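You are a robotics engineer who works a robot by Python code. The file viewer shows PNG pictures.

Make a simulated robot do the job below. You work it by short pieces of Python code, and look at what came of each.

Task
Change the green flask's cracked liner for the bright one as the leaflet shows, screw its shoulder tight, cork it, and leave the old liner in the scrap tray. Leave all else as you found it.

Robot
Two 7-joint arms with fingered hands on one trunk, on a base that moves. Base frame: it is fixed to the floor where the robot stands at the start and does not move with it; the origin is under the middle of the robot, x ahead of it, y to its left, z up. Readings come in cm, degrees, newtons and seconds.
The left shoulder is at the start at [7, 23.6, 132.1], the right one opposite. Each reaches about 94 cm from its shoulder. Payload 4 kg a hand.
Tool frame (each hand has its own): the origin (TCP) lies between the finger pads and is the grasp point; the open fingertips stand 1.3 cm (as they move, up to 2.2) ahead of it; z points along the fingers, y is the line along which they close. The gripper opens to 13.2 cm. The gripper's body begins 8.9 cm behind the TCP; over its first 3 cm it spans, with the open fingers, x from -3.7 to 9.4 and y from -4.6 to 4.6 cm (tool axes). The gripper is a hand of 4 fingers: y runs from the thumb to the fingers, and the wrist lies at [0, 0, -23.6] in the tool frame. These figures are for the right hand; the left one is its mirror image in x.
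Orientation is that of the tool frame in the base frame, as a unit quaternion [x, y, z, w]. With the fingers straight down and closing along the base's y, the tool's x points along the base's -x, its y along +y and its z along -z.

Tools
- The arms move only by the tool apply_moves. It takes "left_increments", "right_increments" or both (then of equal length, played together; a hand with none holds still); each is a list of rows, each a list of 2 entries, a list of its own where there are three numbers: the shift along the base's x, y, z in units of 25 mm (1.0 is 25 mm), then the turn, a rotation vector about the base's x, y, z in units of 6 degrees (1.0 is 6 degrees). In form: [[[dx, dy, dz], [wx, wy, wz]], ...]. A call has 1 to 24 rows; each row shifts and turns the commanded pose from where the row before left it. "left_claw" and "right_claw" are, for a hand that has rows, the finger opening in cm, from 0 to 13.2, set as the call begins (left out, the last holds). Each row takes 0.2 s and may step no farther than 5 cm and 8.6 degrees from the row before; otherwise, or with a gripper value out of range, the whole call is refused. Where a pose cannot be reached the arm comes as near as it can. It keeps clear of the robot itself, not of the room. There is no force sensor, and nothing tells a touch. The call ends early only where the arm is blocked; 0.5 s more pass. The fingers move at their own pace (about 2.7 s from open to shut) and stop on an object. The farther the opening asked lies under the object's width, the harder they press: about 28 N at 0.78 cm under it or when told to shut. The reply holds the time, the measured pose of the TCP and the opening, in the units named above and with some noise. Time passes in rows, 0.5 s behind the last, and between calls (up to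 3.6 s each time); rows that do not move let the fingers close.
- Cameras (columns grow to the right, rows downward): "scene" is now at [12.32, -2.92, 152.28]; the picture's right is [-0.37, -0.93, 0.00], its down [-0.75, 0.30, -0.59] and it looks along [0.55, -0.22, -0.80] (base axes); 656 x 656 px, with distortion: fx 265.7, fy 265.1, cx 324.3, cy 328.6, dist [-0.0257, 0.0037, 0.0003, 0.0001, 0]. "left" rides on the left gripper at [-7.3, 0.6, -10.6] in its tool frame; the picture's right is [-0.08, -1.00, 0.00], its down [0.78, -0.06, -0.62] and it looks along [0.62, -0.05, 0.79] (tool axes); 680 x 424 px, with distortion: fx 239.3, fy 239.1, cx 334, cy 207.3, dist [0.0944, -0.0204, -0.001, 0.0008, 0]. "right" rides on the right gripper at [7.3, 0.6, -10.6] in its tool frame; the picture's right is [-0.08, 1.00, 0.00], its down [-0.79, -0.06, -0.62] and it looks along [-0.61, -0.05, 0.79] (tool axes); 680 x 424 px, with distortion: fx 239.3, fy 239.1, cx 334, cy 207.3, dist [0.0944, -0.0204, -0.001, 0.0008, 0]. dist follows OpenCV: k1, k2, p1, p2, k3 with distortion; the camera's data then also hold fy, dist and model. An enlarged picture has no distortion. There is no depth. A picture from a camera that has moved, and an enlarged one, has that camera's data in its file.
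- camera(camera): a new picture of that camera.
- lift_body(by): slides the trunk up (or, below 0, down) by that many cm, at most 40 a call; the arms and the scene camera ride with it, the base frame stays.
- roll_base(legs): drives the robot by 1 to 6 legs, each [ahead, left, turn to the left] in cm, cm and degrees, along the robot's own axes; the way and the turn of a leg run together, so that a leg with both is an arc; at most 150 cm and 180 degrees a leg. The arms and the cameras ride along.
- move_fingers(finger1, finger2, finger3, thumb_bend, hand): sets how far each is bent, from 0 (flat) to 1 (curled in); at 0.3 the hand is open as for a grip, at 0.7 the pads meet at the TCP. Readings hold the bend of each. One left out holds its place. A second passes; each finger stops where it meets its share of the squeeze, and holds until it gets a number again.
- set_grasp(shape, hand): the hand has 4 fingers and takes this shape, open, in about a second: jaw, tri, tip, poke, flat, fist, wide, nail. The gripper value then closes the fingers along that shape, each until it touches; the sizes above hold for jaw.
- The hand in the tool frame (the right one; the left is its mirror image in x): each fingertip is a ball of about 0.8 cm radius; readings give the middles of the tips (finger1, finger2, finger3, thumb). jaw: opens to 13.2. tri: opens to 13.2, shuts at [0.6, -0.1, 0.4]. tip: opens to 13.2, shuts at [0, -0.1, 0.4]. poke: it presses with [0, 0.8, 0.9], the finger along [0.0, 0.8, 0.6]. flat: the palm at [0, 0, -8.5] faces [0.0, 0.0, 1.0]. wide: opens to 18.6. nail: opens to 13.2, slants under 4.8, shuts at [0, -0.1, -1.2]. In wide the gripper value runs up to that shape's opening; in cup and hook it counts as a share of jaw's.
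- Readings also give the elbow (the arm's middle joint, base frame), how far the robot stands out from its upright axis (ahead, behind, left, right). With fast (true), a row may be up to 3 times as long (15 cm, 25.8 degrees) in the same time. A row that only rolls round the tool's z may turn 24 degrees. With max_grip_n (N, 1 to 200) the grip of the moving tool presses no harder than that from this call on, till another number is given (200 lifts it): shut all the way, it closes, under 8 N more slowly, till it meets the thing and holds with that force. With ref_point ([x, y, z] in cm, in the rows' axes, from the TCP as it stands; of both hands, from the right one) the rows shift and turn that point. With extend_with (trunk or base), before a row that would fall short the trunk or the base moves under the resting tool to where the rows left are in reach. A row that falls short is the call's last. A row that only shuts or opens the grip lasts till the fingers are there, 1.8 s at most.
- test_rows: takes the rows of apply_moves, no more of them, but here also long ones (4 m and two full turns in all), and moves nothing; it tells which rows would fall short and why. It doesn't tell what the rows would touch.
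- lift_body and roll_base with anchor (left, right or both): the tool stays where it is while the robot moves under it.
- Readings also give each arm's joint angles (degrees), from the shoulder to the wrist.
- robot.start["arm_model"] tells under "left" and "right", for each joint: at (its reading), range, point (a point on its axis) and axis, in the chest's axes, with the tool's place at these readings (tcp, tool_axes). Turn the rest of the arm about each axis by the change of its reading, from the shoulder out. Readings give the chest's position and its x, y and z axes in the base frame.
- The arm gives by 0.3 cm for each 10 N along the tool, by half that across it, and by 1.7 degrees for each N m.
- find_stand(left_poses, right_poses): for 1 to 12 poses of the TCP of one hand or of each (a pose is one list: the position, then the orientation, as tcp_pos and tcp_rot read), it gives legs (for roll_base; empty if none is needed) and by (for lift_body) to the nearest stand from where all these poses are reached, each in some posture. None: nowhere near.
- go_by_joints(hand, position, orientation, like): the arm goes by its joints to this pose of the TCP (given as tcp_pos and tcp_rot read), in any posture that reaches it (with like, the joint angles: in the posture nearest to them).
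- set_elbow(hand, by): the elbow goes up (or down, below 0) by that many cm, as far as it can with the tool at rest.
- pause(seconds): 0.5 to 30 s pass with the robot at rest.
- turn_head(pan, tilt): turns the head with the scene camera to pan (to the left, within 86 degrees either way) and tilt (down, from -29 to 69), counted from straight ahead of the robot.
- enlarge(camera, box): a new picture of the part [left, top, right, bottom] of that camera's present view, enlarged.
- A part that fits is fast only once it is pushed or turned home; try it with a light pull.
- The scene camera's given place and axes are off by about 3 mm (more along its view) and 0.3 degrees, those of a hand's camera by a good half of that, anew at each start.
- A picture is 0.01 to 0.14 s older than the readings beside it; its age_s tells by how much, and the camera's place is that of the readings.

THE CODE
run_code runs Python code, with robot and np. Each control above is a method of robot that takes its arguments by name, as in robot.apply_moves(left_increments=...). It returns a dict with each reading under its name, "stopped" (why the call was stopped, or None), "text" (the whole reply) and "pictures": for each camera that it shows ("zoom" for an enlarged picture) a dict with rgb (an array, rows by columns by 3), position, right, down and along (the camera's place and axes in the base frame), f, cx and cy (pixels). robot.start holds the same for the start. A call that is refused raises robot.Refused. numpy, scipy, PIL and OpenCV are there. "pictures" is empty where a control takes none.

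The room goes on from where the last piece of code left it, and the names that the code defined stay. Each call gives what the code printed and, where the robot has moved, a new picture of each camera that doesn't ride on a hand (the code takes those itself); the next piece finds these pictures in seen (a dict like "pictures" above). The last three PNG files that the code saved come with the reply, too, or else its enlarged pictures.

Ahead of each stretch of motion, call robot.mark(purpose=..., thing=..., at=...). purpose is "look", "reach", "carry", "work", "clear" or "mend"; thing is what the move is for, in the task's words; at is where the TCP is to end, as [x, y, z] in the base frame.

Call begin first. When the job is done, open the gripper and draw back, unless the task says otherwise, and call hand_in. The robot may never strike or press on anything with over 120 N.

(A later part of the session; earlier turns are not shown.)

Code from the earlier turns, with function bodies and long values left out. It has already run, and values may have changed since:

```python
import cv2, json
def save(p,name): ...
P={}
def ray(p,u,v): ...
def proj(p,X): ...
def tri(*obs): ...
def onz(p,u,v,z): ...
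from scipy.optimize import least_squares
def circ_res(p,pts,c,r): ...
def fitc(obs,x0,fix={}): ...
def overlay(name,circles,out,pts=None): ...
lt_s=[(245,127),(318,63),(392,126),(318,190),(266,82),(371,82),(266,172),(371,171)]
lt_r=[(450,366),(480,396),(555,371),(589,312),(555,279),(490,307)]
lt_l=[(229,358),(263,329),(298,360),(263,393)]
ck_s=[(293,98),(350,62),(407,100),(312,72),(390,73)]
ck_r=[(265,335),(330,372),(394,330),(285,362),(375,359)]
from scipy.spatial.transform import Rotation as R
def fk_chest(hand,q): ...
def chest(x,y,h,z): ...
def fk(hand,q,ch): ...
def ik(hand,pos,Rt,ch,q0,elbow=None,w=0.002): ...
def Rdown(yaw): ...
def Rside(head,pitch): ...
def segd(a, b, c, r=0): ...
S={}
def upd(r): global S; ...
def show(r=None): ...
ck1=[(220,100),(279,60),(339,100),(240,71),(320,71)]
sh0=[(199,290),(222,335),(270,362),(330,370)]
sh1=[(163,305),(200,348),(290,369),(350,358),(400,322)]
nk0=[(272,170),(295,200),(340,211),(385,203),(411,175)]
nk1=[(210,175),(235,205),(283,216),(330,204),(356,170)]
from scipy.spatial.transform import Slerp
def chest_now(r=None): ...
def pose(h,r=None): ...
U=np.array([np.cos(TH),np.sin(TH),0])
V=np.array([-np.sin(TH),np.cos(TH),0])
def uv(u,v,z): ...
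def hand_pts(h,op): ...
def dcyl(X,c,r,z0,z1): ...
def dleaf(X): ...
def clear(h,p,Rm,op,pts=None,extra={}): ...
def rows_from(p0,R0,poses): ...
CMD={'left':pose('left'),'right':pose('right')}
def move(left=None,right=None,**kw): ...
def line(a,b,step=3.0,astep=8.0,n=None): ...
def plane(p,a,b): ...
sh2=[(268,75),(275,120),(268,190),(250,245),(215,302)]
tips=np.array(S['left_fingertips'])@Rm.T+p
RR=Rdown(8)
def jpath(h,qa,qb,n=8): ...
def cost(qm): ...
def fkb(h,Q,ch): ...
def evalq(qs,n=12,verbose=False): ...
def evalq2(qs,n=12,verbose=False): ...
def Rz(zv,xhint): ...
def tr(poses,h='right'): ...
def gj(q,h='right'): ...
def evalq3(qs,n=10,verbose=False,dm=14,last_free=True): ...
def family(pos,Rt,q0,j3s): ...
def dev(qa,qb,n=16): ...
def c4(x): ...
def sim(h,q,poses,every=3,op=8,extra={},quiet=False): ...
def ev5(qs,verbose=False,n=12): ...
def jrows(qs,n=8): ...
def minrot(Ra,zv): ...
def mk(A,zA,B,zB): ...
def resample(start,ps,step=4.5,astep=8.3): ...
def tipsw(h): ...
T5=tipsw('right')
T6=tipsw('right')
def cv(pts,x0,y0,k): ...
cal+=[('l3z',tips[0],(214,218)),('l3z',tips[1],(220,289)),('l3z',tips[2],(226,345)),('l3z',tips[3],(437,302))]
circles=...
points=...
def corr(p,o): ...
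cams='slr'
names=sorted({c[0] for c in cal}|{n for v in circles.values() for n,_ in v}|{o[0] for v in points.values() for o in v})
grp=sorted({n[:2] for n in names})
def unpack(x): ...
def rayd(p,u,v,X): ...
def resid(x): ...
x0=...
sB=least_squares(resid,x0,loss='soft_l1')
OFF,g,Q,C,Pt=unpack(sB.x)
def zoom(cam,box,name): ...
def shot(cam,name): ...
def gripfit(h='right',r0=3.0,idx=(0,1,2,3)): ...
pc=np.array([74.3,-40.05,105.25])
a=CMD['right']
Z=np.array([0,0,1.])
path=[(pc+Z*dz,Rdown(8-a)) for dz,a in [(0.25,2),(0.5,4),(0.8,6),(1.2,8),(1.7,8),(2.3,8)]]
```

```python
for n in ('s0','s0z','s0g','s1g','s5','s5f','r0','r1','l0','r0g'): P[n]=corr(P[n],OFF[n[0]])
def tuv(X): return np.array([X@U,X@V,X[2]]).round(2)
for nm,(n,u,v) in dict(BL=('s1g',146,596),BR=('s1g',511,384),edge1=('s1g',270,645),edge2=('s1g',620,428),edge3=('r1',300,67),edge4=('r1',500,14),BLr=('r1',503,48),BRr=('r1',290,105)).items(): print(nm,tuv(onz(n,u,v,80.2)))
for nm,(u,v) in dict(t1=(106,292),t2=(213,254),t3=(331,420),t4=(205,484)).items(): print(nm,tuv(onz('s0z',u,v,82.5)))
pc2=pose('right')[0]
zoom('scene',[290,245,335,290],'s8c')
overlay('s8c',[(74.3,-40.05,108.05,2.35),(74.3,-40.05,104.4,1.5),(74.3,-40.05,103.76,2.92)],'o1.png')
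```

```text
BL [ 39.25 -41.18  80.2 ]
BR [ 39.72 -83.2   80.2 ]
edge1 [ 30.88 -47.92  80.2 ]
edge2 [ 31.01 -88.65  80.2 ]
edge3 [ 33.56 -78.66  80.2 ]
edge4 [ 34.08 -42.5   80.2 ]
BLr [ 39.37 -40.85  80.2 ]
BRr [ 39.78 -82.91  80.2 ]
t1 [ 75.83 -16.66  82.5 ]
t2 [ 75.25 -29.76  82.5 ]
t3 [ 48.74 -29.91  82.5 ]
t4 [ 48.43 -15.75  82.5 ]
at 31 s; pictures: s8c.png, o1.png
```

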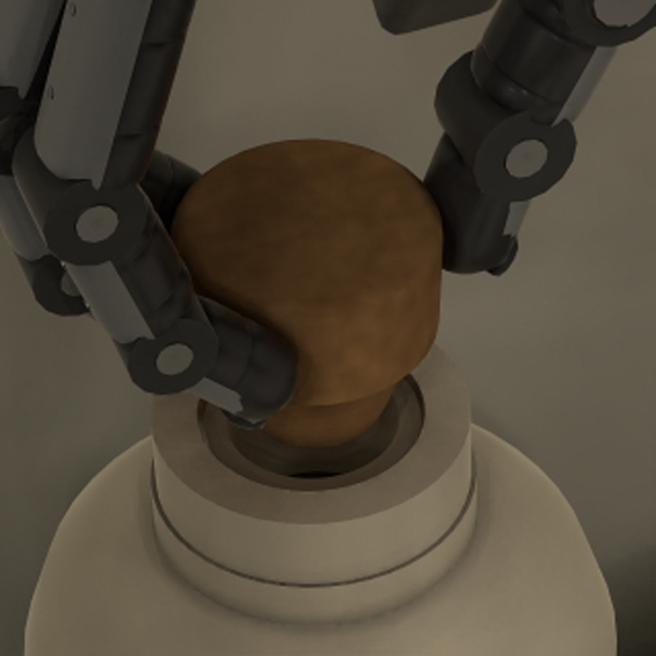

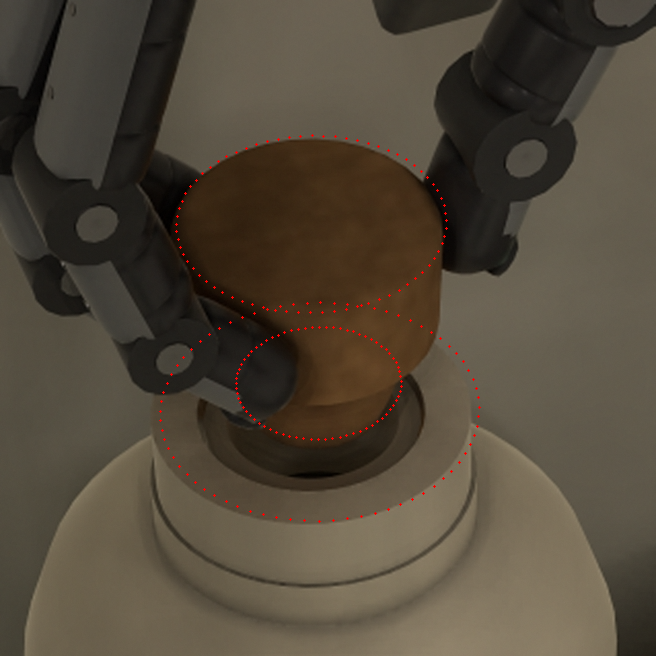

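```python
from scipy.interpolate import CubicSpline
def curve(start,wps,step=4.0,astep=8.0,rad=4.0):
    # polyline with rounded corners; wps: list of (pos,R)
    pts=[start]+wps; dense=[]
    Pp=[np.array(a[0],float) for a in pts]; L=np.r_[0,np.cumsum([np.linalg.norm(b-a)+1e-6 for a,b in zip(Pp[:-1],Pp[1:])])]
    sl=Slerp(L,R.from_matrix([a[1] for a in pts]))
    at=lambda s:np.array([np.interp(s,L,[p[i] for p in Pp]) for i in range(3)])
    for s in np.linspace(0,L[-1],160)[1:]:
        s=min(s,L[-1]); w=min(rad,s,L[-1]-s); p=np.mean([at(t) for t in np.linspace(s-w,s+w,9)],axis=0)
        dense.append((p,sl(s).as_matrix()))
    return resample(start,dense,step,astep)
CK=uv(35.7,-46,0)
path=curve(CMD['right'],[(np.array([74.3,-40.05,114.5]),Rdown(0)),(uv(46,-47,114.5),Rdown(8)),(CK+Z*100,RR),(CK+Z*88.5,RR)],step=4.0)
ch=chest_now(); print(len(path)); sim('right',S['right_joint angles'],path,op=4.5)
t=tr(path); print(t)
if 'every row' in t:
    robot.mark(purpose='carry',thing='cork',at=(CK+Z*83.5).round(1).tolist())
    move(right=path); shot('right','r9'); zoom('scene',[290,350,430,490],'s9'); zoom('scene',[280,240,350,310],'s9f')
```

```text
14
0 [ 74. -40. 112.] [ 116.   21. -120.   72.  -79.   29.   48.] 0.0 [ 49. -54. 145.]
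3 [ 64. -40. 114.] [ 123.   34. -113.  102.  -81.   26.   60.] 0.0 [ 44. -61. 148.]
6 [ 52. -40. 113.] [ 126.   45. -108.  129.  -80.   24.   75.] 0.0 [ 40. -66. 147.]
9 [ 45. -40. 104.] [ 113.   48. -109.  143.  -77.    9.   86.] 0.7 [ 42. -68. 141.]
12 [ 42. -41.  92.] [  85.   49. -105.  141.  -81.  -17.   84.] 0.0 [ 43. -68. 129.]
13 [ 42. -41.  88.] [  80.   48. -108.  136.  -77.  -23.   79.] 0.0 [ 43. -68. 127.]
worst {'wall': 6.3, 'leaf': 3.3, 'flask': 3.6, 'liner': 17.5, 'table': 4.2} err 1.46
right hand would fall short: row 10, 11 (row 10: joint 4 at its end (1 is at the shoulder); short by 0.8 cm and 0.0 degrees; another posture of the arm reaches the last pose; with extend_with the robot looks for a place from which the rows are in reach)
right fingertips at the last pose, as now bent (base frame): [[39.2, -39.1, 88.0], [41.4, -37.7, 88.0], [43.8, -38.6, 88.0], [42.2, -43.6, 88.2]]
at 31 s; pictures: scene
```

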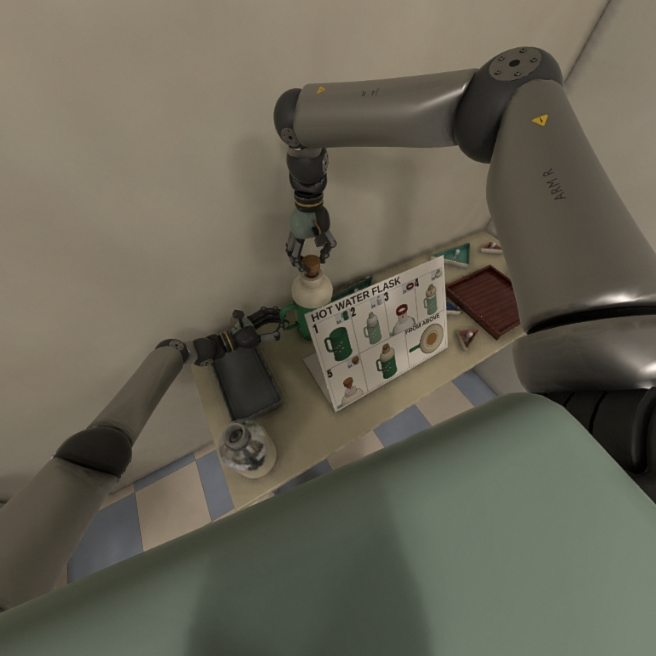

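```python
def tilt(deg,Rm): return R.from_rotvec(V*np.radians(deg)).as_matrix()@Rm   # + : wrist leans away from the robot
CK=uv(35.7,-45,0)
path=curve(CMD['right'],[(np.array([74.3,-40.05,114.5]),Rdown(0)),(uv(47,-43,114.5),tilt(4,RR)),(uv(36.5,-43,99),tilt(7,RR)),(CK+Z*88.5,RR)],step=4.0)
print(len(path)); sim('right',S['right_joint angles'],path,op=4.5)
t=tr(path); print(t)
if 'every row' in t:
    robot.mark(purpose='carry',thing='cork',at=(CK+Z*83.5).round(1).tolist())
    move(right=path); shot('right','r9'); zoom('scene',[290,350,430,490],'s9'); zoom('scene',[280,240,350,310],'s9f')
```

```text
14
0 [ 74. -40. 112.] [ 116.   21. -120.   72.  -79.   29.   48.] 0.0 [ 49. -54. 145.]
3 [ 64. -38. 114.] [ 122.   31. -113.   98.  -82.   28.   60.] 0.0 [ 45. -59. 148.]
6 [ 52. -36. 113.] [ 123.   37. -106.  123.  -80.   28.   77.] 0.0 [ 43. -63. 147.]
9 [ 45. -37. 104.] [ 113.   40. -110.  137.  -74.   14.   88.] 0.0 [ 45. -64. 142.]
12 [ 42. -39.  92.] [  98.   40. -121.  139.  -68.  -12.   87.] 0.0 [ 46. -64. 135.]
13 [ 42. -40.  88.] [  93.   41. -124.  137.  -65.  -21.   83.] 0.0 [ 46. -65. 132.]
worst {'wall': 6.3, 'leaf': 3.3, 'flask': 3.6, 'liner': 14.7, 'table': 4.2} err 0.03
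every row is in reach
right fingertips at the last pose, as now bent (base frame): [[39.1, -38.1, 88.0], [41.2, -36.7, 88.0], [43.7, -37.6, 88.0], [42.0, -42.6, 88.2]]
right err [ 0.06 -0.14 -0.03] [0.2 0.  0. ]
t 34.4 stopped None
left [ 73.01 -29.87  89.64] z [0.167, -0.984, -0.066] y [0.986, 0.167, 0.004] open 0.75 q [41.6, 10.5, -48.1, 42.3, -49.4, 37.2, 97.8] el [42.18, 6.85, 107.63]
right [ 41.68 -39.73  88.47] z [-0.0, 0.004, -1.0] y [-0.14, 0.99, 0.004] open 3.4 q [94.6, 40.1, -126.1, 137.3, -63.5, -21.3, 83.3] el [46.29, -64.86, 132.28]
base [10.87, -20.78, 0.1] chest [11.31, -20.93, 131.89]
at 34 s; pictures: scene, r9.png, s9.png, s9f.png
```

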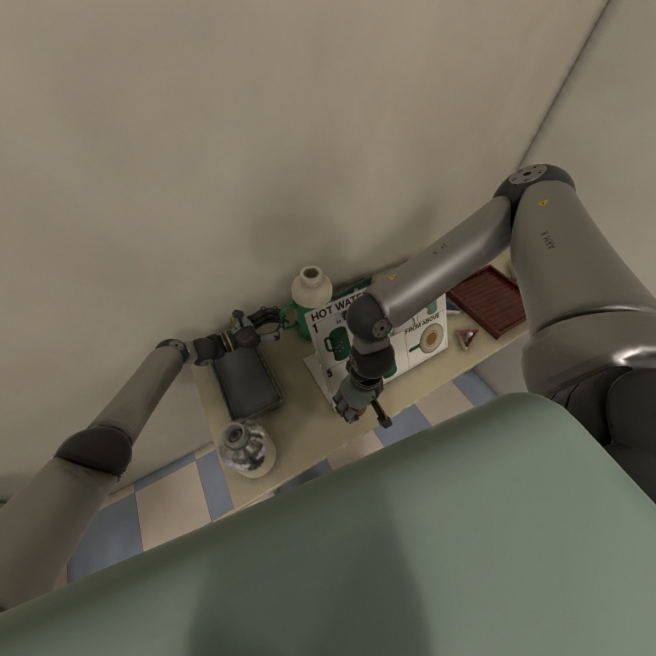

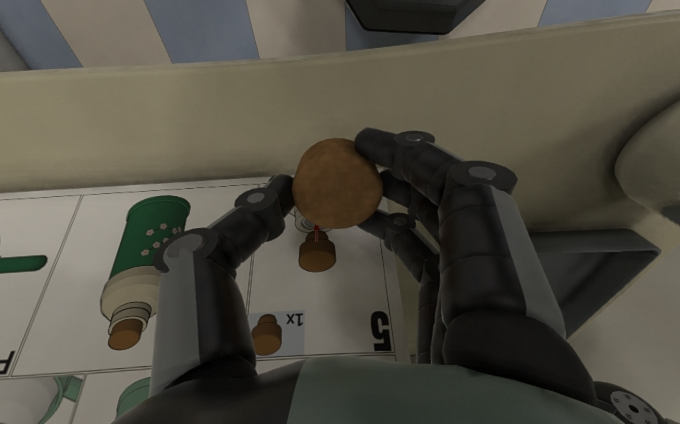

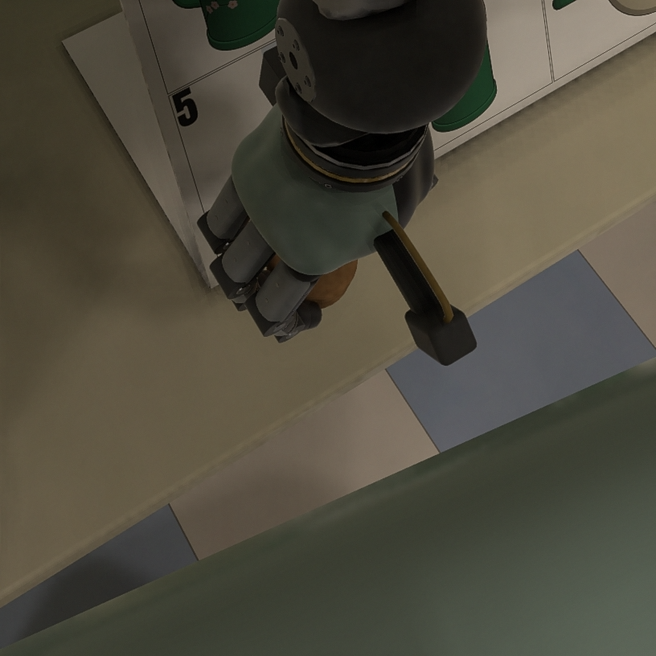

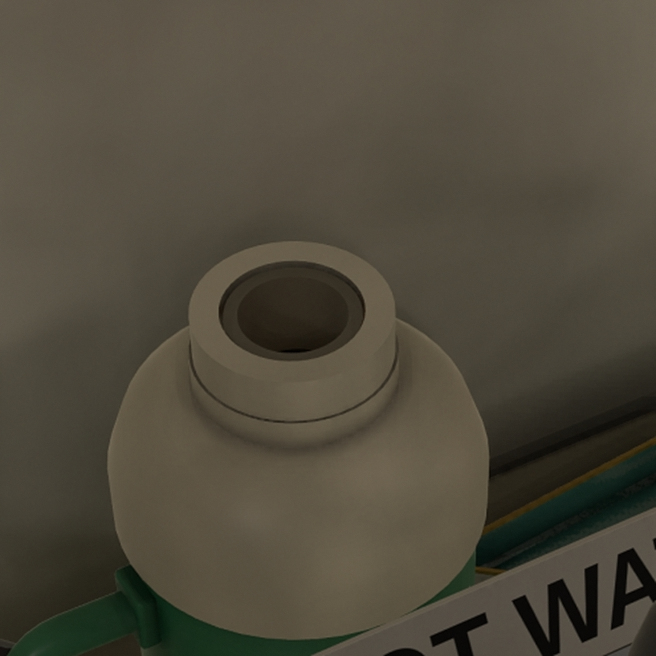

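```python
for nm,(n,u,v) in dict(e1=('r9',340,54),e2=('r9',100,67),lb=('r9',200,180),lb2=('r9',50,191),tray=('r9',650,238),linerfoot=('r9',615,175)).items(): print(nm,tuv(onz(n,u,v,80.1)))
move(right=[(CK+Z*z,RR) for z in (86.5,85,84.2,83.8,83.6)])
zoom('right',[250,100,430,240],'r10z')
robot.mark(purpose='clear',thing='cork',at=(CK+Z*88).round(1).tolist())
move(right=[CMD['right']],right_claw=7.5)
zoom('right',[250,100,430,240],'r11z')
```

```text
e1 [ 30.85 -44.39  80.1 ]
e2 [ 30.77 -60.27  80.1 ]
lb [ 39.61 -57.68  80.1 ]
lb2 [ 39.94 -71.    80.1 ]
tray [ 50.15 -13.85  80.1 ]
linerfoot [ 42.02 -21.58  80.1 ]
right err [ 0.16 -0.04  0.16] [ 0.2 -0.1  0. ]
t 35.7 stopped None
left [ 72.98 -30.01  89.53] z [0.172, -0.983, -0.065] y [0.985, 0.172, 0.003] open 0.75 q [41.4, 10.6, -47.7, 42.9, -49.5, 36.8, 98.0] el [42.34, 7.01, 107.5]
right [ 41.78 -39.63  83.76] z [0.002, 0.004, -1.0] y [-0.14, 0.99, 0.004] open 3.4 q [84.9, 40.5, -124.6, 131.0, -62.0, -27.2, 77.0] el [45.93, -64.89, 127.55]
base [10.87, -20.78, 0.1] chest [11.3, -20.84, 131.82]
right err [ 0.15 -0.04  0.16] [ 0.2 -0.1  0. ]
t 37.6 stopped None
left [ 72.98 -30.01  89.53] z [0.169, -0.984, -0.064] y [0.986, 0.169, 0.003] open 0.75 q [41.4, 10.6, -47.7, 42.9, -49.5, 36.8, 98.0] el [42.34, 7.01, 107.5]
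right [ 41.77 -39.63  83.76] z [0.002, 0.004, -1.0] y [-0.14, 0.99, 0.004] open 7.59 q [84.9, 40.5, -124.6, 131.1, -62.0, -27.2, 77.0] el [45.93, -64.89, 127.55]
base [10.87, -20.78, 0.1] chest [11.3, -20.84, 131.82]
at 38 s; pictures: scene, r10z.png, r11z.png
```

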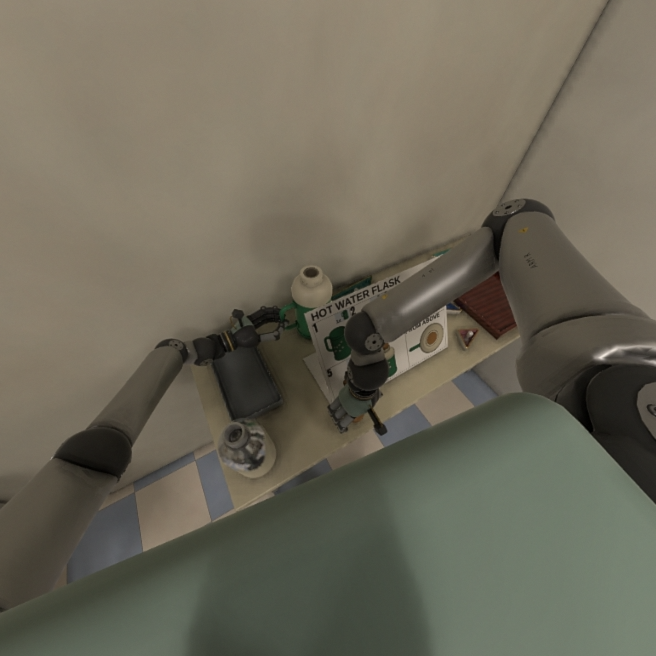

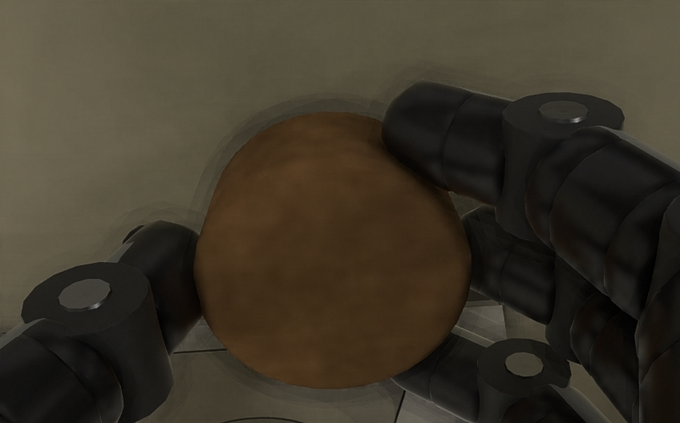

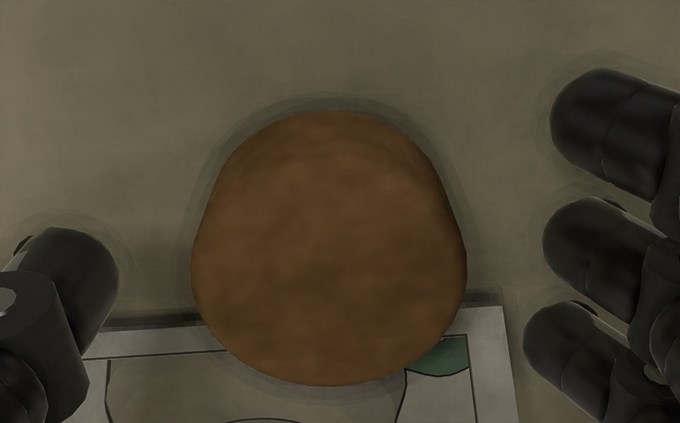

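```python
print('back edge',tuv(onz('r7',100,177,80.05)),tuv(onz('r7',20,181,80.05)),tuv(onz('r7',580,143,80.05)))
CKpose=CMD['right']
ps_=np.array([74.3,-40.1,103.1]); Y0=-108
path=line(CMD['right'],(CK+Z*87.5,RR),step=2.0)
path+=curve(path[-1],[(uv(35.5,-42,99),tilt(6,Rdown(-20))),(uv(45,-43,113),tilt(4,Rdown(-55))),(np.array([72.5,-40.1,113]),Rdown(Y0+10)),(ps_+Z*5.5,Rdown(Y0))],step=4.2,astep=8.4,rad=3.5)
ch=chest_now(); print(len(path)); sim('right',S['right_joint angles'],path,op=8.5)
t=tr(path); print(t)
if 'every row' in t and len(path)<=24:
    robot.mark(purpose='reach',thing="flask's shoulder",at=ps_.tolist())
    move(right=path,right_claw=8.5); shot('right','r12'); zoom('left',[230,0,470,130],'l12z')
```

```text
back edge [ 79.68 -89.24  80.05] [  79.63 -101.7    80.05] [ 79.69 -14.24  80.05]
17
0 [ 42. -40.  86.] [  87.   41. -124.  133.  -64.  -25.   79.] 0.0 [ 46. -65. 129.]
3 [ 41. -38.  94.] [  98.   39. -117.  140.  -71.   -9.  105.] 0.0 [ 47. -64. 135.]
6 [ 44. -37. 103.] [ 110.   40. -107.  139.  -76.   13.  129.] 0.0 [ 45. -64. 141.]
9 [ 51. -36. 112.] [ 119.   39. -102.  127.  -82.   26.  141.] 0.0 [ 44. -63. 146.]
12 [ 62. -38. 113.] [ 120.   34. -109.  103.  -83.   25.  144.] 0.0 [ 45. -61. 146.]
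15 [ 73. -40. 112.] [ 115.   24. -115.   76.  -82.   25.  149.] 0.0 [ 48. -56. 144.]
16 [ 74. -40. 109.] [ 111.   22. -115.   71.  -80.   24.  154.] 0.0 [ 50. -55. 142.]
worst {'wall': 4.6, 'leaf': 2.2, 'flask': 2.2, 'liner': 12.1, 'table': 1.2} err 0.03
every row is in reach
right fingertips at the last pose, as now bent (base frame): [[79.3, -39.3, 108.1], [78.7, -41.5, 108.1], [77.9, -43.7, 108.1], [69.7, -38.6, 108.3]]
right err [ 0.04 -0.04 -0.09] [-0.2  0.4 -0.1]
t 41.5 stopped None
left [ 72.99 -29.98  89.53] z [0.172, -0.983, -0.065] y [0.985, 0.172, 0.003] open 0.72 q [41.4, 10.7, -48.3, 42.9, -48.9, 37.2, 98.3] el [42.09, 6.79, 107.7]
right [ 74.34 -40.14 108.51] z [-0.008, -0.003, -1.0] y [0.951, -0.31, -0.006] open 8.2 q [116.1, 20.6, -125.1, 74.6, -72.4, 30.0, 159.3] el [48.86, -54.12, 145.03]
base [10.87, -20.78, 0.1] chest [11.5, -20.85, 132.09]
at 42 s; pictures: scene, r12.png, l12z.png
```

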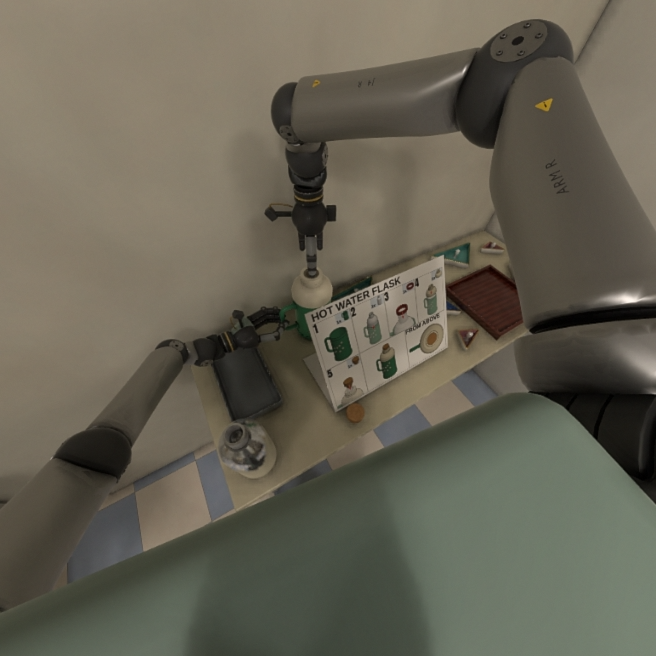

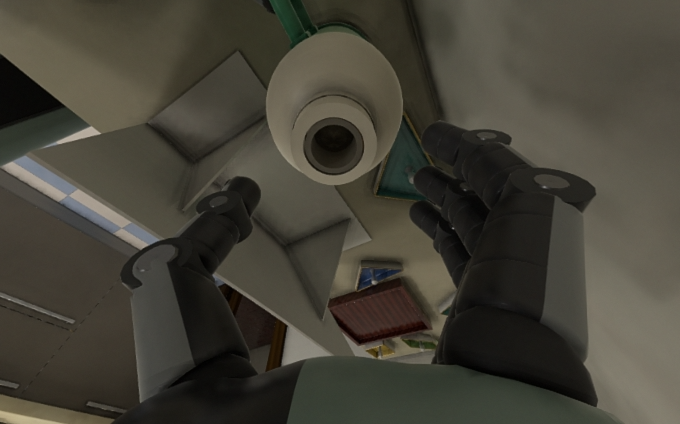

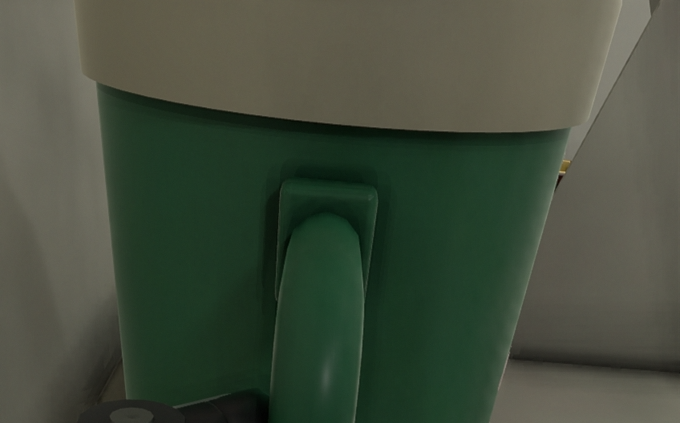

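```python
def edgefit(name,c,fix=(2,),win=6,n=60,arc=None,pol=0):
    # refine a horizontal circle on image edges
    p=P[name]; g=cv2.GaussianBlur(p['rgb'].astype(np.float32),(0,0),1.0); c=np.array(c,float)
    for it in range(3):
        t=np.radians(np.linspace(*(arc or (0,360)),n,endpoint=False)); e=np.stack([np.cos(t),np.sin(t),0*t],1)
        A=proj(p,c[:3]+c[3]*e); B=proj(p,c[:3]+(c[3]+0.05)*e); N=(B-A)/np.linalg.norm(B-A,axis=1)[:,None]; pts=[]
        s=np.arange(-win,win+.01,0.5)
        for a,nn in zip(A,N):
            X=(a+s[:,None]*nn).astype(np.float32)
            if X.min()<1 or X[:,0].max()>g.shape[1]-2 or X[:,1].max()>g.shape[0]-2: continue
            v=cv2.remap(g,X[:,0][None],X[:,1][None],cv2.INTER_LINEAR)[0]; dv=np.gradient(v,axis=0)
            m=np.linalg.norm(dv,axis=1) if pol==0 else pol*dv.sum(1)
            k=np.argmax(m)
            if m[k]>0.7 and 0<k<len(s)-1: pts.append(X[k])
        idx=[i for i in range(4) if i not in fix]
        def f(x):
            y=c.copy(); y[idx]=x; return circ_res(p,pts,y[:3],y[3])
        so=least_squares(f,c[idx],loss='cauchy',f_scale=0.02); c[idx]=so.x; win=max(3,win*0.6)
    return c.round(2),len(pts),round(float(np.median(np.abs(so.fun))),3)
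zoom('right',[250,70,420,200],'r12z')
c,n,e=edgefit('r12z',[74.3,-40.05,103.76,2.92],win=14); print(c,n,e); overlay('r12z',[c],'o1.png')
print(edgefit('s9f',[74.3,-40.05,103.76,2.92],win=10))
def rimgap(name):
    a=P[name]['rgb'][:,322:338].astype(float).mean(1); gr=a[:,1]-a[:,0]
    k=np.argmax(gr>12) ; return int(k)
print(rimgap('l12z'))
```

```text
[ 74.39 -39.78 103.76   2.92] 57 0.002
(array([ 74.27, -39.85, 103.76,   2.94]), 55, 0.003)
132
at 42 s; pictures: r12z.png, o1.png
```

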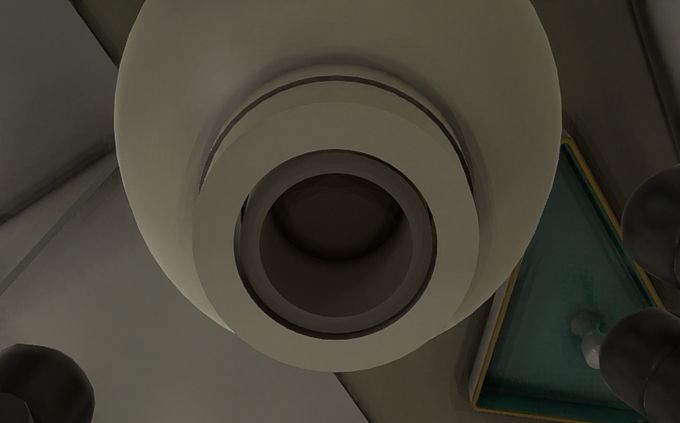

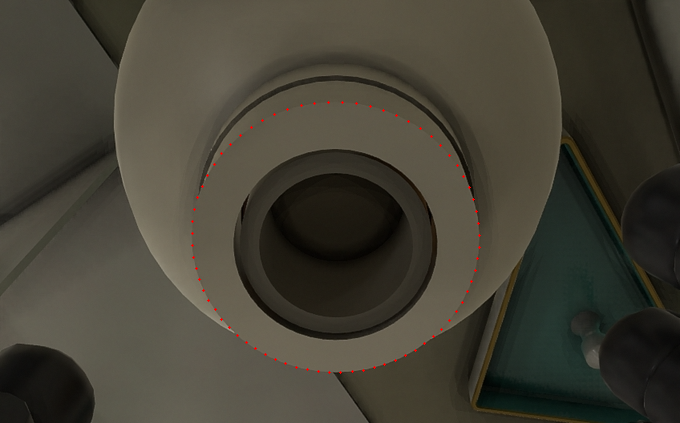

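```python
ps_=np.array([74.3,-39.92,103.2])
move(right=[(ps_+Z*dz,Rdown(Y0)) for dz in (3.2,1.4,0.4,0)])
robot.mark(purpose='work',thing="flask's shoulder (unscrew)",at=(ps_+Z*0.5).tolist())
move(right=[CMD['right']],right_claw=0.0)
gripfit(r0=3.6); zoom('scene',[265,235,365,335],'s13'); zoom('left',[230,0,470,130],'l13z'); print(rimgap('l13z'))
```

```text
right err [ 0.02  0.11 -0.26] [-0.2  0.3 -0.1]
t 42.8 stopped None
left [ 72.99 -29.98  89.53] z [0.172, -0.983, -0.065] y [0.985, 0.172, 0.003] open 0.72 q [41.5, 10.7, -48.4, 42.7, -48.9, 37.3, 98.3] el [42.09, 6.79, 107.7]
right [ 74.32 -39.81 102.94] z [-0.005, -0.004, -1.0] y [0.951, -0.31, -0.004] open 8.2 q [110.3, 21.3, -124.4, 75.2, -69.0, 24.8, 161.2] el [49.6, -54.31, 141.82]
base [10.88, -20.78, 0.1] chest [11.47, -20.87, 132.09]
right err [ 0.07  0.08 -0.25] [-0.3  0.2 -0.1]
t 44.9 stopped None
left [ 73.   -29.98  89.53] z [0.172, -0.983, -0.065] y [0.985, 0.172, 0.003] open 0.72 q [41.5, 10.7, -48.4, 42.7, -48.9, 37.3, 98.3] el [42.11, 7.13, 107.62]
right [ 74.37 -39.84 102.95] z [-0.004, -0.005, -1.0] y [0.95, -0.311, -0.002] open 5.08 q [110.3, 21.3, -124.4, 75.2, -69.0, 24.8, 161.1] el [49.6, -54.31, 141.82]
base [10.88, -20.78, 0.1] chest [11.5, -20.87, 132.09]
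tips [[2.28, 2.71, 0.62], [0.02, 3.77, 0.49], [-2.36, 2.78, 0.62], [-0.05, -3.76, 0.39]] centre(tool) [-0.08 -0.05  0.53] r 2.9 res [-0.07  0.12 -0.07  0.02] world [ 74.3  -39.9  102.42]
131
at 45 s; pictures: scene, s13.png, l13z.png
```

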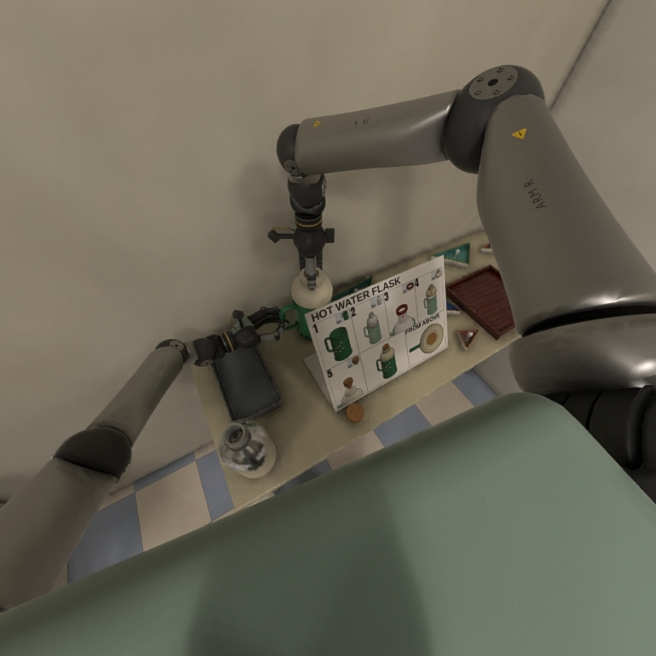

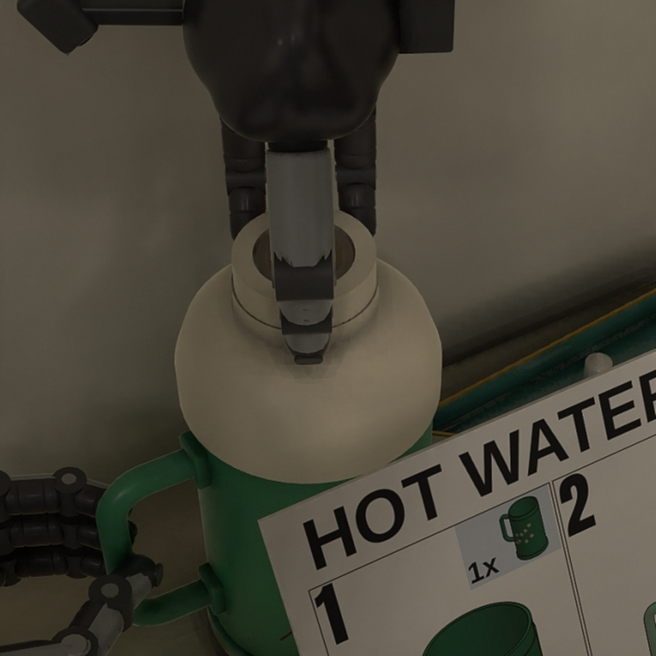

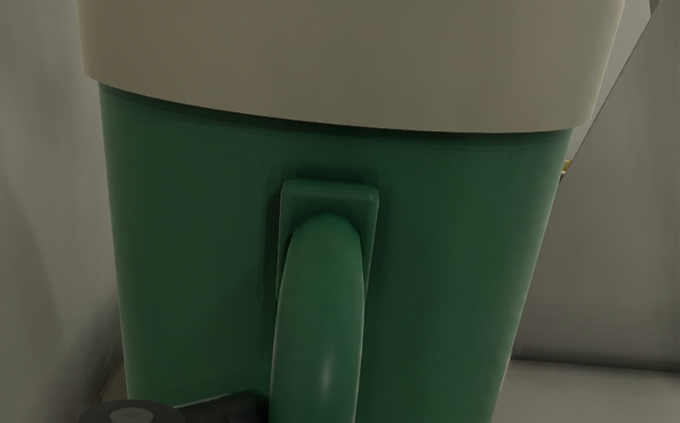

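```python
zoom('right',[220,50,450,250],'r13z')
path=[(ps_+Z*(0.001*a),Rdown(Y0+a)) for a in (3,6,10,15,21,28,36,44,52,60)]
move(right=path)
gripfit(r0=3.6); print(S['left_fingertips']); zoom('scene',[265,235,365,335],'s14'); zoom('right',[220,50,450,250],'r14z'); zoom('left',[230,0,470,130],'l14z'); print(rimgap('l14z'))
```

```text
right err [ 0.12 -0.1  -0.06] [ 0.2 -0.1 -0.2]
t 47.3 stopped None
left [ 73.03 -29.97  89.53] z [0.167, -0.984, -0.064] y [0.986, 0.167, 0.001] open 0.72 q [41.8, 10.5, -48.9, 41.9, -48.9, 37.9, 98.1] el [42.49, 6.74, 107.85]
right [ 74.42 -40.02 103.2 ] z [0.002, 0.004, -1.0] y [0.745, 0.667, 0.004] open 4.61 q [111.9, 21.1, -127.3, 76.6, -65.8, 26.1, 103.0] el [49.61, -54.39, 142.8]
base [10.87, -20.78, 0.1] chest [11.44, -20.94, 132.21]
tips [[2.25, 2.7, 0.51], [-0.04, 3.57, 0.46], [-2.34, 2.59, 0.45], [-0.02, -3.3, 0.29]] centre(tool) [0.02 0.13 0.43] r 2.62 res [-0.01  0.02 -0.01  0.  ] world [ 74.5  -39.92 102.77]
[[-2.3, 0.88, 0.49], [0.01, 0.97, 0.49], [2.34, 1.05, 0.46], [0.0, -1.44, 0.4]]
121
at 47 s; pictures: scene, s14.png, r14z.png, l14z.png
```

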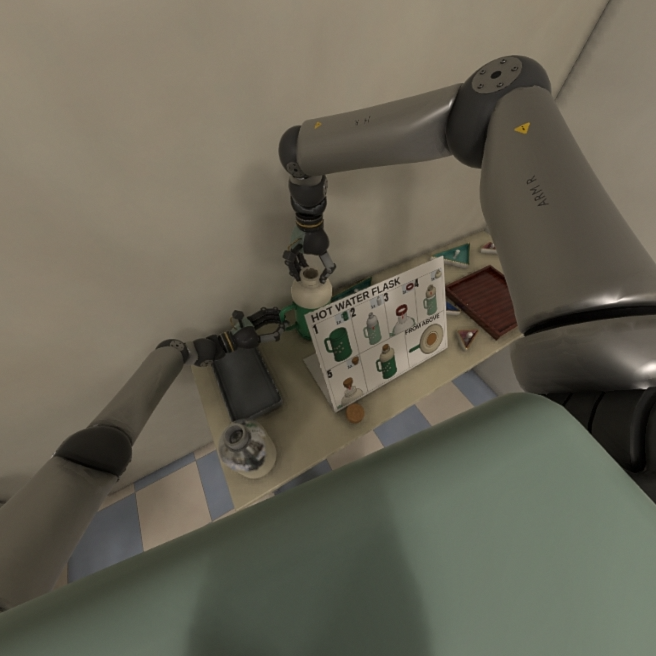

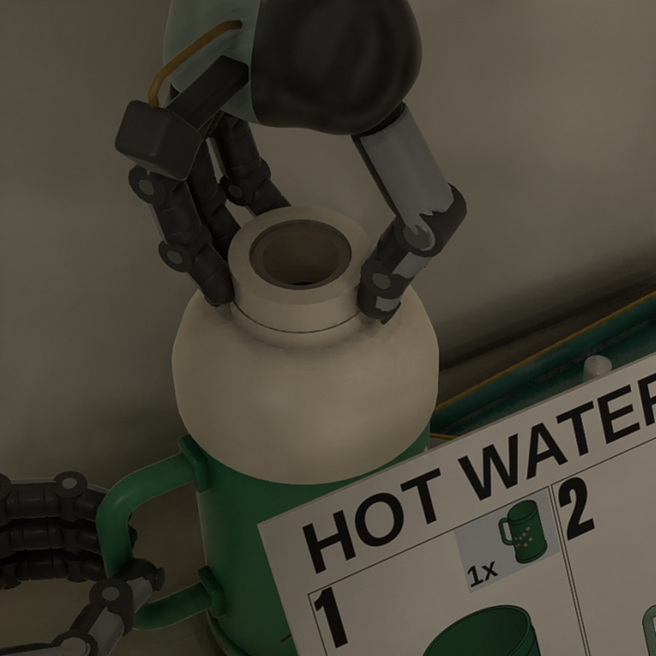

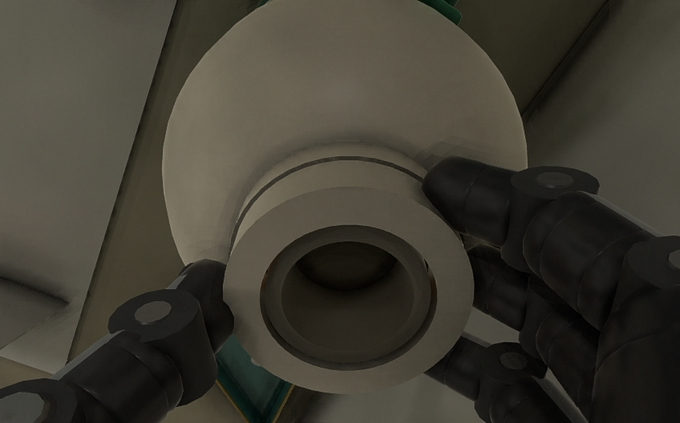

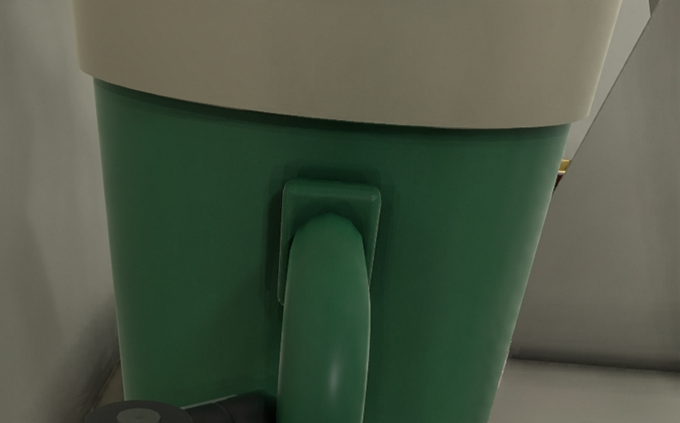

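```python
def rimgap(name,u=330):
    a=cv2.GaussianBlur(P[name]['rgb'].astype(np.float32),(0,0),1.2)[:,u-6:u+6].mean(1); d=np.gradient(a[:,0]); k=np.argmin(d[2:300])+2
    w=-d[k-2:k+3]; return round(float((w*np.arange(k-2,k+3)).sum()/w.sum()),1)
print([rimgap(n) for n in ('l12z','l13z','l14z')])
ang=np.linspace(60,300,17)[1:]
path=[(ps_+Z*(0.0012*a),Rdown(Y0+a)) for a in ang]
print(tr(path).split('\n')[0])
try: move(right=path)
except robot.Refused as e: print(e)
gripfit(r0=3.6); zoom('scene',[265,235,365,335],'s15'); zoom('left',[230,0,470,130],'l15z'); print(rimgap('l15z'))
```

```text
[123.2, 123.3, 119.0]
every row is in reach
right err [ 0.03  0.05 -0.21] [-0.1  0.3  0.1]
t 50.9 stopped None
left [ 73.17 -30.06  89.62] z [0.172, -0.983, -0.065] y [0.985, 0.172, 0.003] open 0.68 q [41.5, 10.7, -48.1, 43.1, -49.0, 36.9, 98.5] el [42.19, 7.17, 106.92]
right [ 74.33 -39.87 103.35] z [-0.006, -0.003, -1.0] y [0.209, -0.978, 0.001] open 4.59 q [113.1, 20.2, -128.6, 76.5, -65.5, 27.7, -136.9] el [49.7, -53.91, 143.0]
base [10.87, -20.78, 0.1] chest [11.49, -20.86, 131.88]
tips [[2.25, 2.7, 0.51], [0.01, 3.46, 0.46], [-2.34, 2.59, 0.45], [-0.02, -3.37, 0.31]] centre(tool) [0.02 0.06 0.43] r 2.64 res [ 0.02 -0.04  0.02 -0.01] world [ 74.36 -39.93 102.92]
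101.2
at 51 s; pictures: scene, s15.png, l15z.png
```

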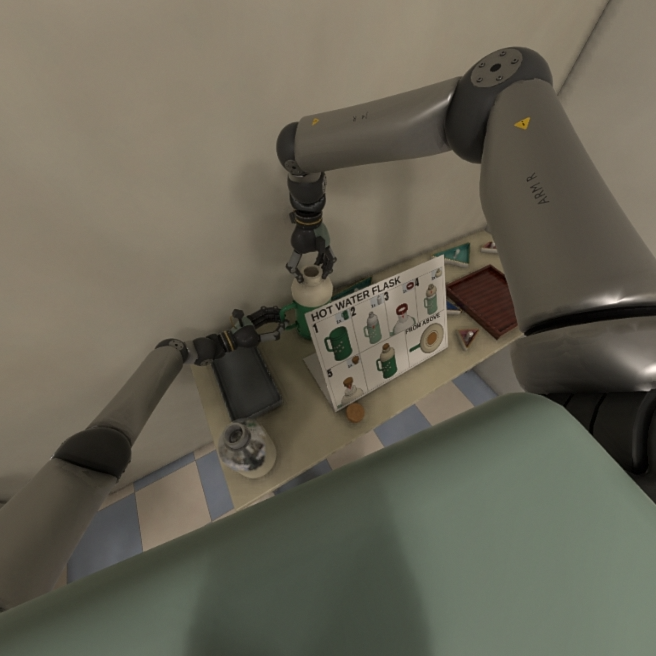

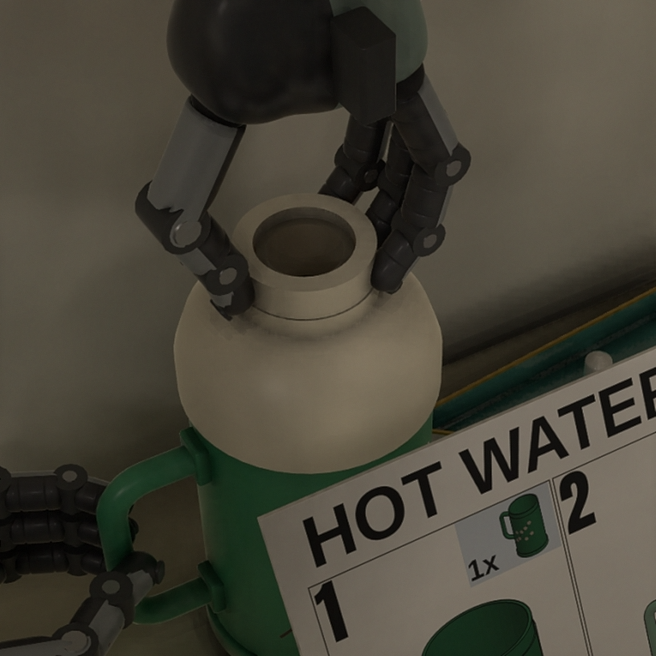

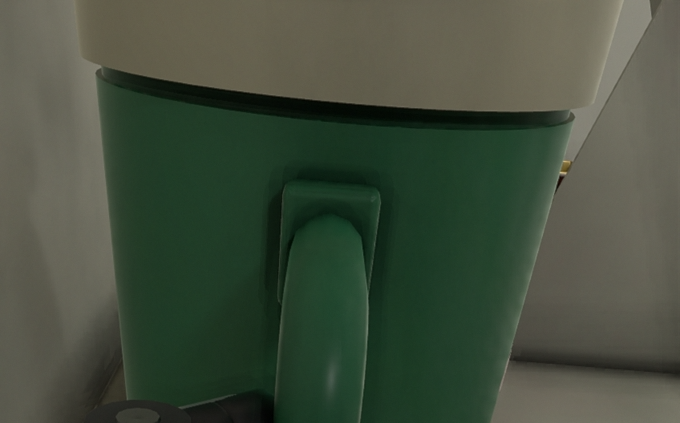

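```python
a=CMD['right']
move(right=[(a[0]+Z*dz,a[1]) for dz in (0.2,0.45)])
zoom('left',[230,0,470,130],'l16z'); print(rimgap('l16z')); zoom('scene',[265,235,365,335],'s16')
```

```text
right err [-0.01  0.04 -0.48] [-0.1  0.3 -0.1]
t 51.5 stopped None
left [ 73.25 -30.    89.83] z [0.169, -0.984, -0.064] y [0.986, 0.169, 0.003] open 0.68 q [41.4, 10.8, -48.0, 43.4, -49.0, 36.8, 98.5] el [42.14, 7.12, 107.11]
right [ 74.29 -39.88 103.53] z [-0.006, -0.003, -1.0] y [0.207, -0.978, 0.001] open 4.59 q [113.2, 20.2, -128.6, 76.6, -65.6, 27.8, -136.8] el [49.41, -53.85, 143.28]
base [10.88, -20.78, 0.1] chest [11.6, -20.83, 131.95]
100.3
at 52 s; pictures: scene, l16z.png, s16.png
```

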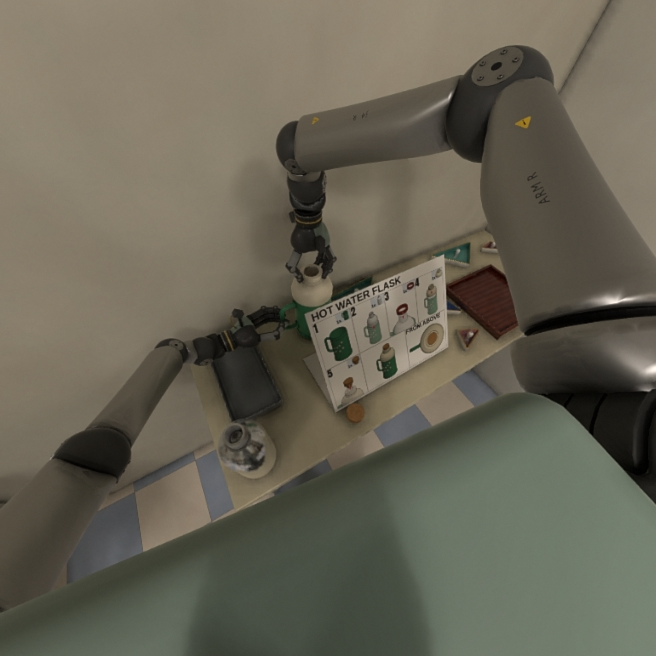

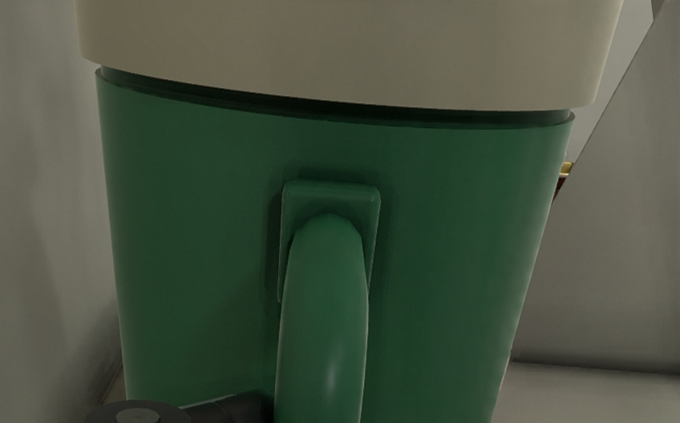

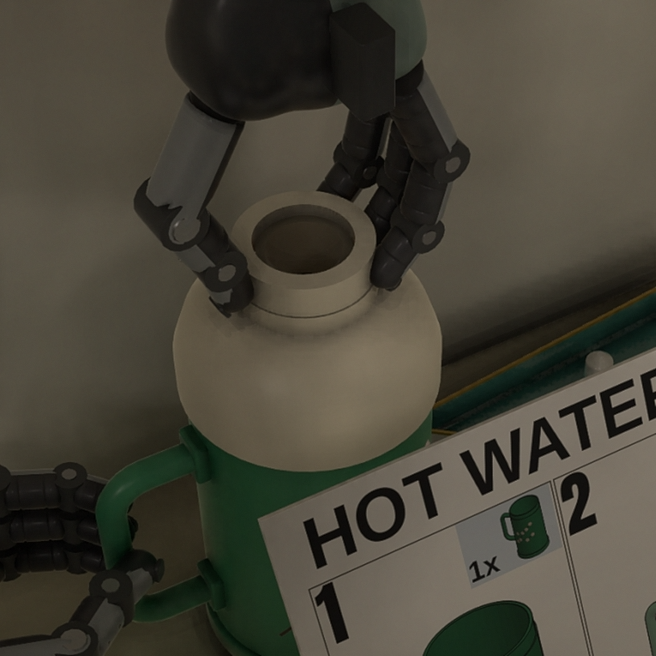

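```python
zb=ps_+Z*0.36
move(right=[(zb,Rdown(Y0+300))])
angs=np.linspace(300,0,14)[1:]
move(right=[(zb,Rdown(Y0+300))]*3+[(zb,Rdown(Y0+a)) for a in angs],right_claw=7.6)
move(right=[CMD['right']],right_claw=0.0)
gripfit(r0=3.6); zoom('left',[230,0,470,130],'l17z'); print(rimgap('l17z'))
```

```text
right err [-0.06  0.15 -0.1 ] [-0.1  0.2 -0.1]
t 52.1 stopped None
left [ 73.07 -29.97  89.56] z [0.171, -0.983, -0.064] y [0.985, 0.171, 0.002] open 0.68 q [41.4, 10.8, -48.1, 43.2, -49.0, 36.9, 98.5] el [42.14, 7.12, 107.11]
right [ 74.24 -39.77 103.46] z [-0.004, -0.002, -1.0] y [0.207, -0.978, 0.002] open 4.62 q [113.0, 20.1, -128.6, 76.4, -65.4, 27.7, -136.8] el [49.66, -54.05, 143.46]
base [10.88, -20.78, 0.1] chest [11.44, -20.78, 131.93]
right err [-0.02  0.11 -0.05] [ 0.1  0.2 -0.1]
t 56.8 stopped None
left [ 73.04 -29.94  89.51] z [0.169, -0.984, -0.064] y [0.986, 0.169, 0.003] open 0.67 q [41.5, 10.7, -48.1, 42.9, -49.2, 37.0, 98.2] el [42.0, 6.83, 107.59]
right [ 74.28 -39.81 103.51] z [-0.004, 0.002, -1.0] y [0.951, -0.31, -0.004] open 7.64 q [105.6, 23.4, -114.0, 72.5, -77.4, 19.0, 156.5] el [50.08, -55.2, 139.75]
base [10.87, -20.78, 0.1] chest [11.45, -20.79, 131.98]
right err [-0.01  0.11 -0.05] [0.1 0.2 0.3]
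t 58.6 stopped None
left [ 73.04 -29.96  89.51] z [0.169, -0.983, -0.066] y [0.986, 0.169, 0.002] open 0.75 q [41.5, 10.7, -48.1, 42.9, -49.2, 37.0, 98.2] el [42.0, 6.83, 107.59]
right [ 74.29 -39.81 103.51] z [-0.004, 0.002, -1.0] y [0.953, -0.304, -0.004] open 4.9 q [105.7, 23.4, -114.1, 72.6, -77.3, 19.0, 156.2] el [50.08, -55.2, 139.75]
base [10.88, -20.78, 0.1] chest [11.45, -20.79, 131.98]
tips [[2.28, 2.71, 0.55], [0.04, 3.65, 0.47], [-2.27, 2.63, 0.44], [-0.02, -3.69, 0.46]] centre(tool) [ 0.05 -0.06  0.48] r 2.81 res [-0.06  0.1  -0.06  0.01] world [ 74.24 -39.74 103.03]
101.3
at 59 s; pictures: scene, l17z.png
```

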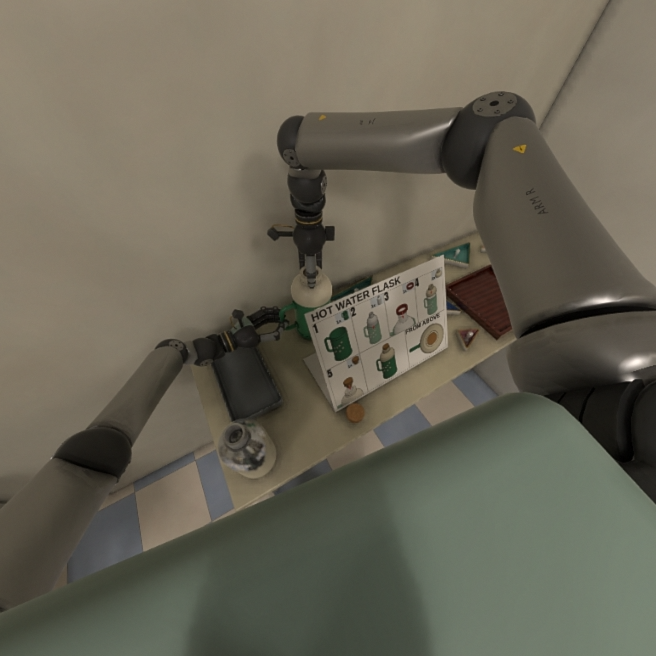

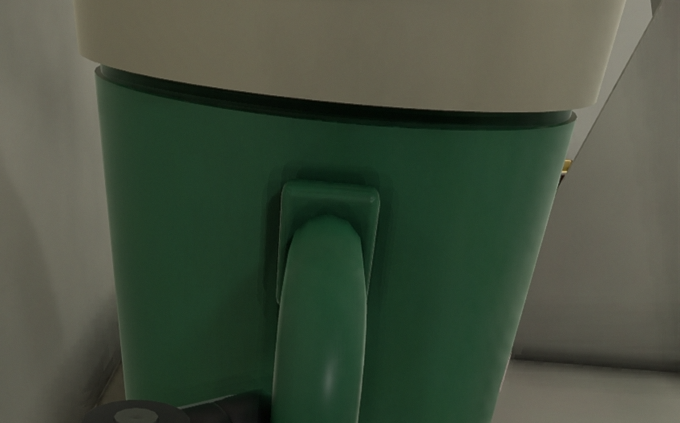

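```python
def stroke(a0,a1,bias,n):
    return [(zb+Z*(0.0012*a+bias*min(1,(k+1)/3 if a0==0 else 1)),Rdown(Y0+a)) for k,a in enumerate(np.linspace(a0,a1,n+1)[1:])]
move(right=stroke(0,120,0.25,8))
zoom('left',[230,0,470,130],'l18z'); g_=rimgap('l18z'); print(g_,'expected on thread',101.3-22*120/300)
```

```text
right err [-0.05  0.02 -0.34] [0.4 0.2 0.1]
t 60.7 stopped None
left [ 73.13 -30.06  89.63] z [0.168, -0.984, -0.065] y [0.986, 0.168, 0.003] open 0.76 q [41.5, 10.6, -48.1, 42.7, -49.1, 37.1, 98.1] el [42.27, 7.07, 107.66]
right [ 74.25 -39.9  103.61] z [-0.003, 0.008, -1.0] y [-0.209, 0.978, 0.008] open 4.6 q [112.1, 21.3, -126.2, 76.2, -67.2, 26.4, 41.9] el [49.46, -54.53, 142.66]
base [10.88, -20.78, 0.1] chest [11.54, -20.95, 132.14]
91.0 expected on thread 92.5
at 61 s; pictures: scene, l18z.png
```

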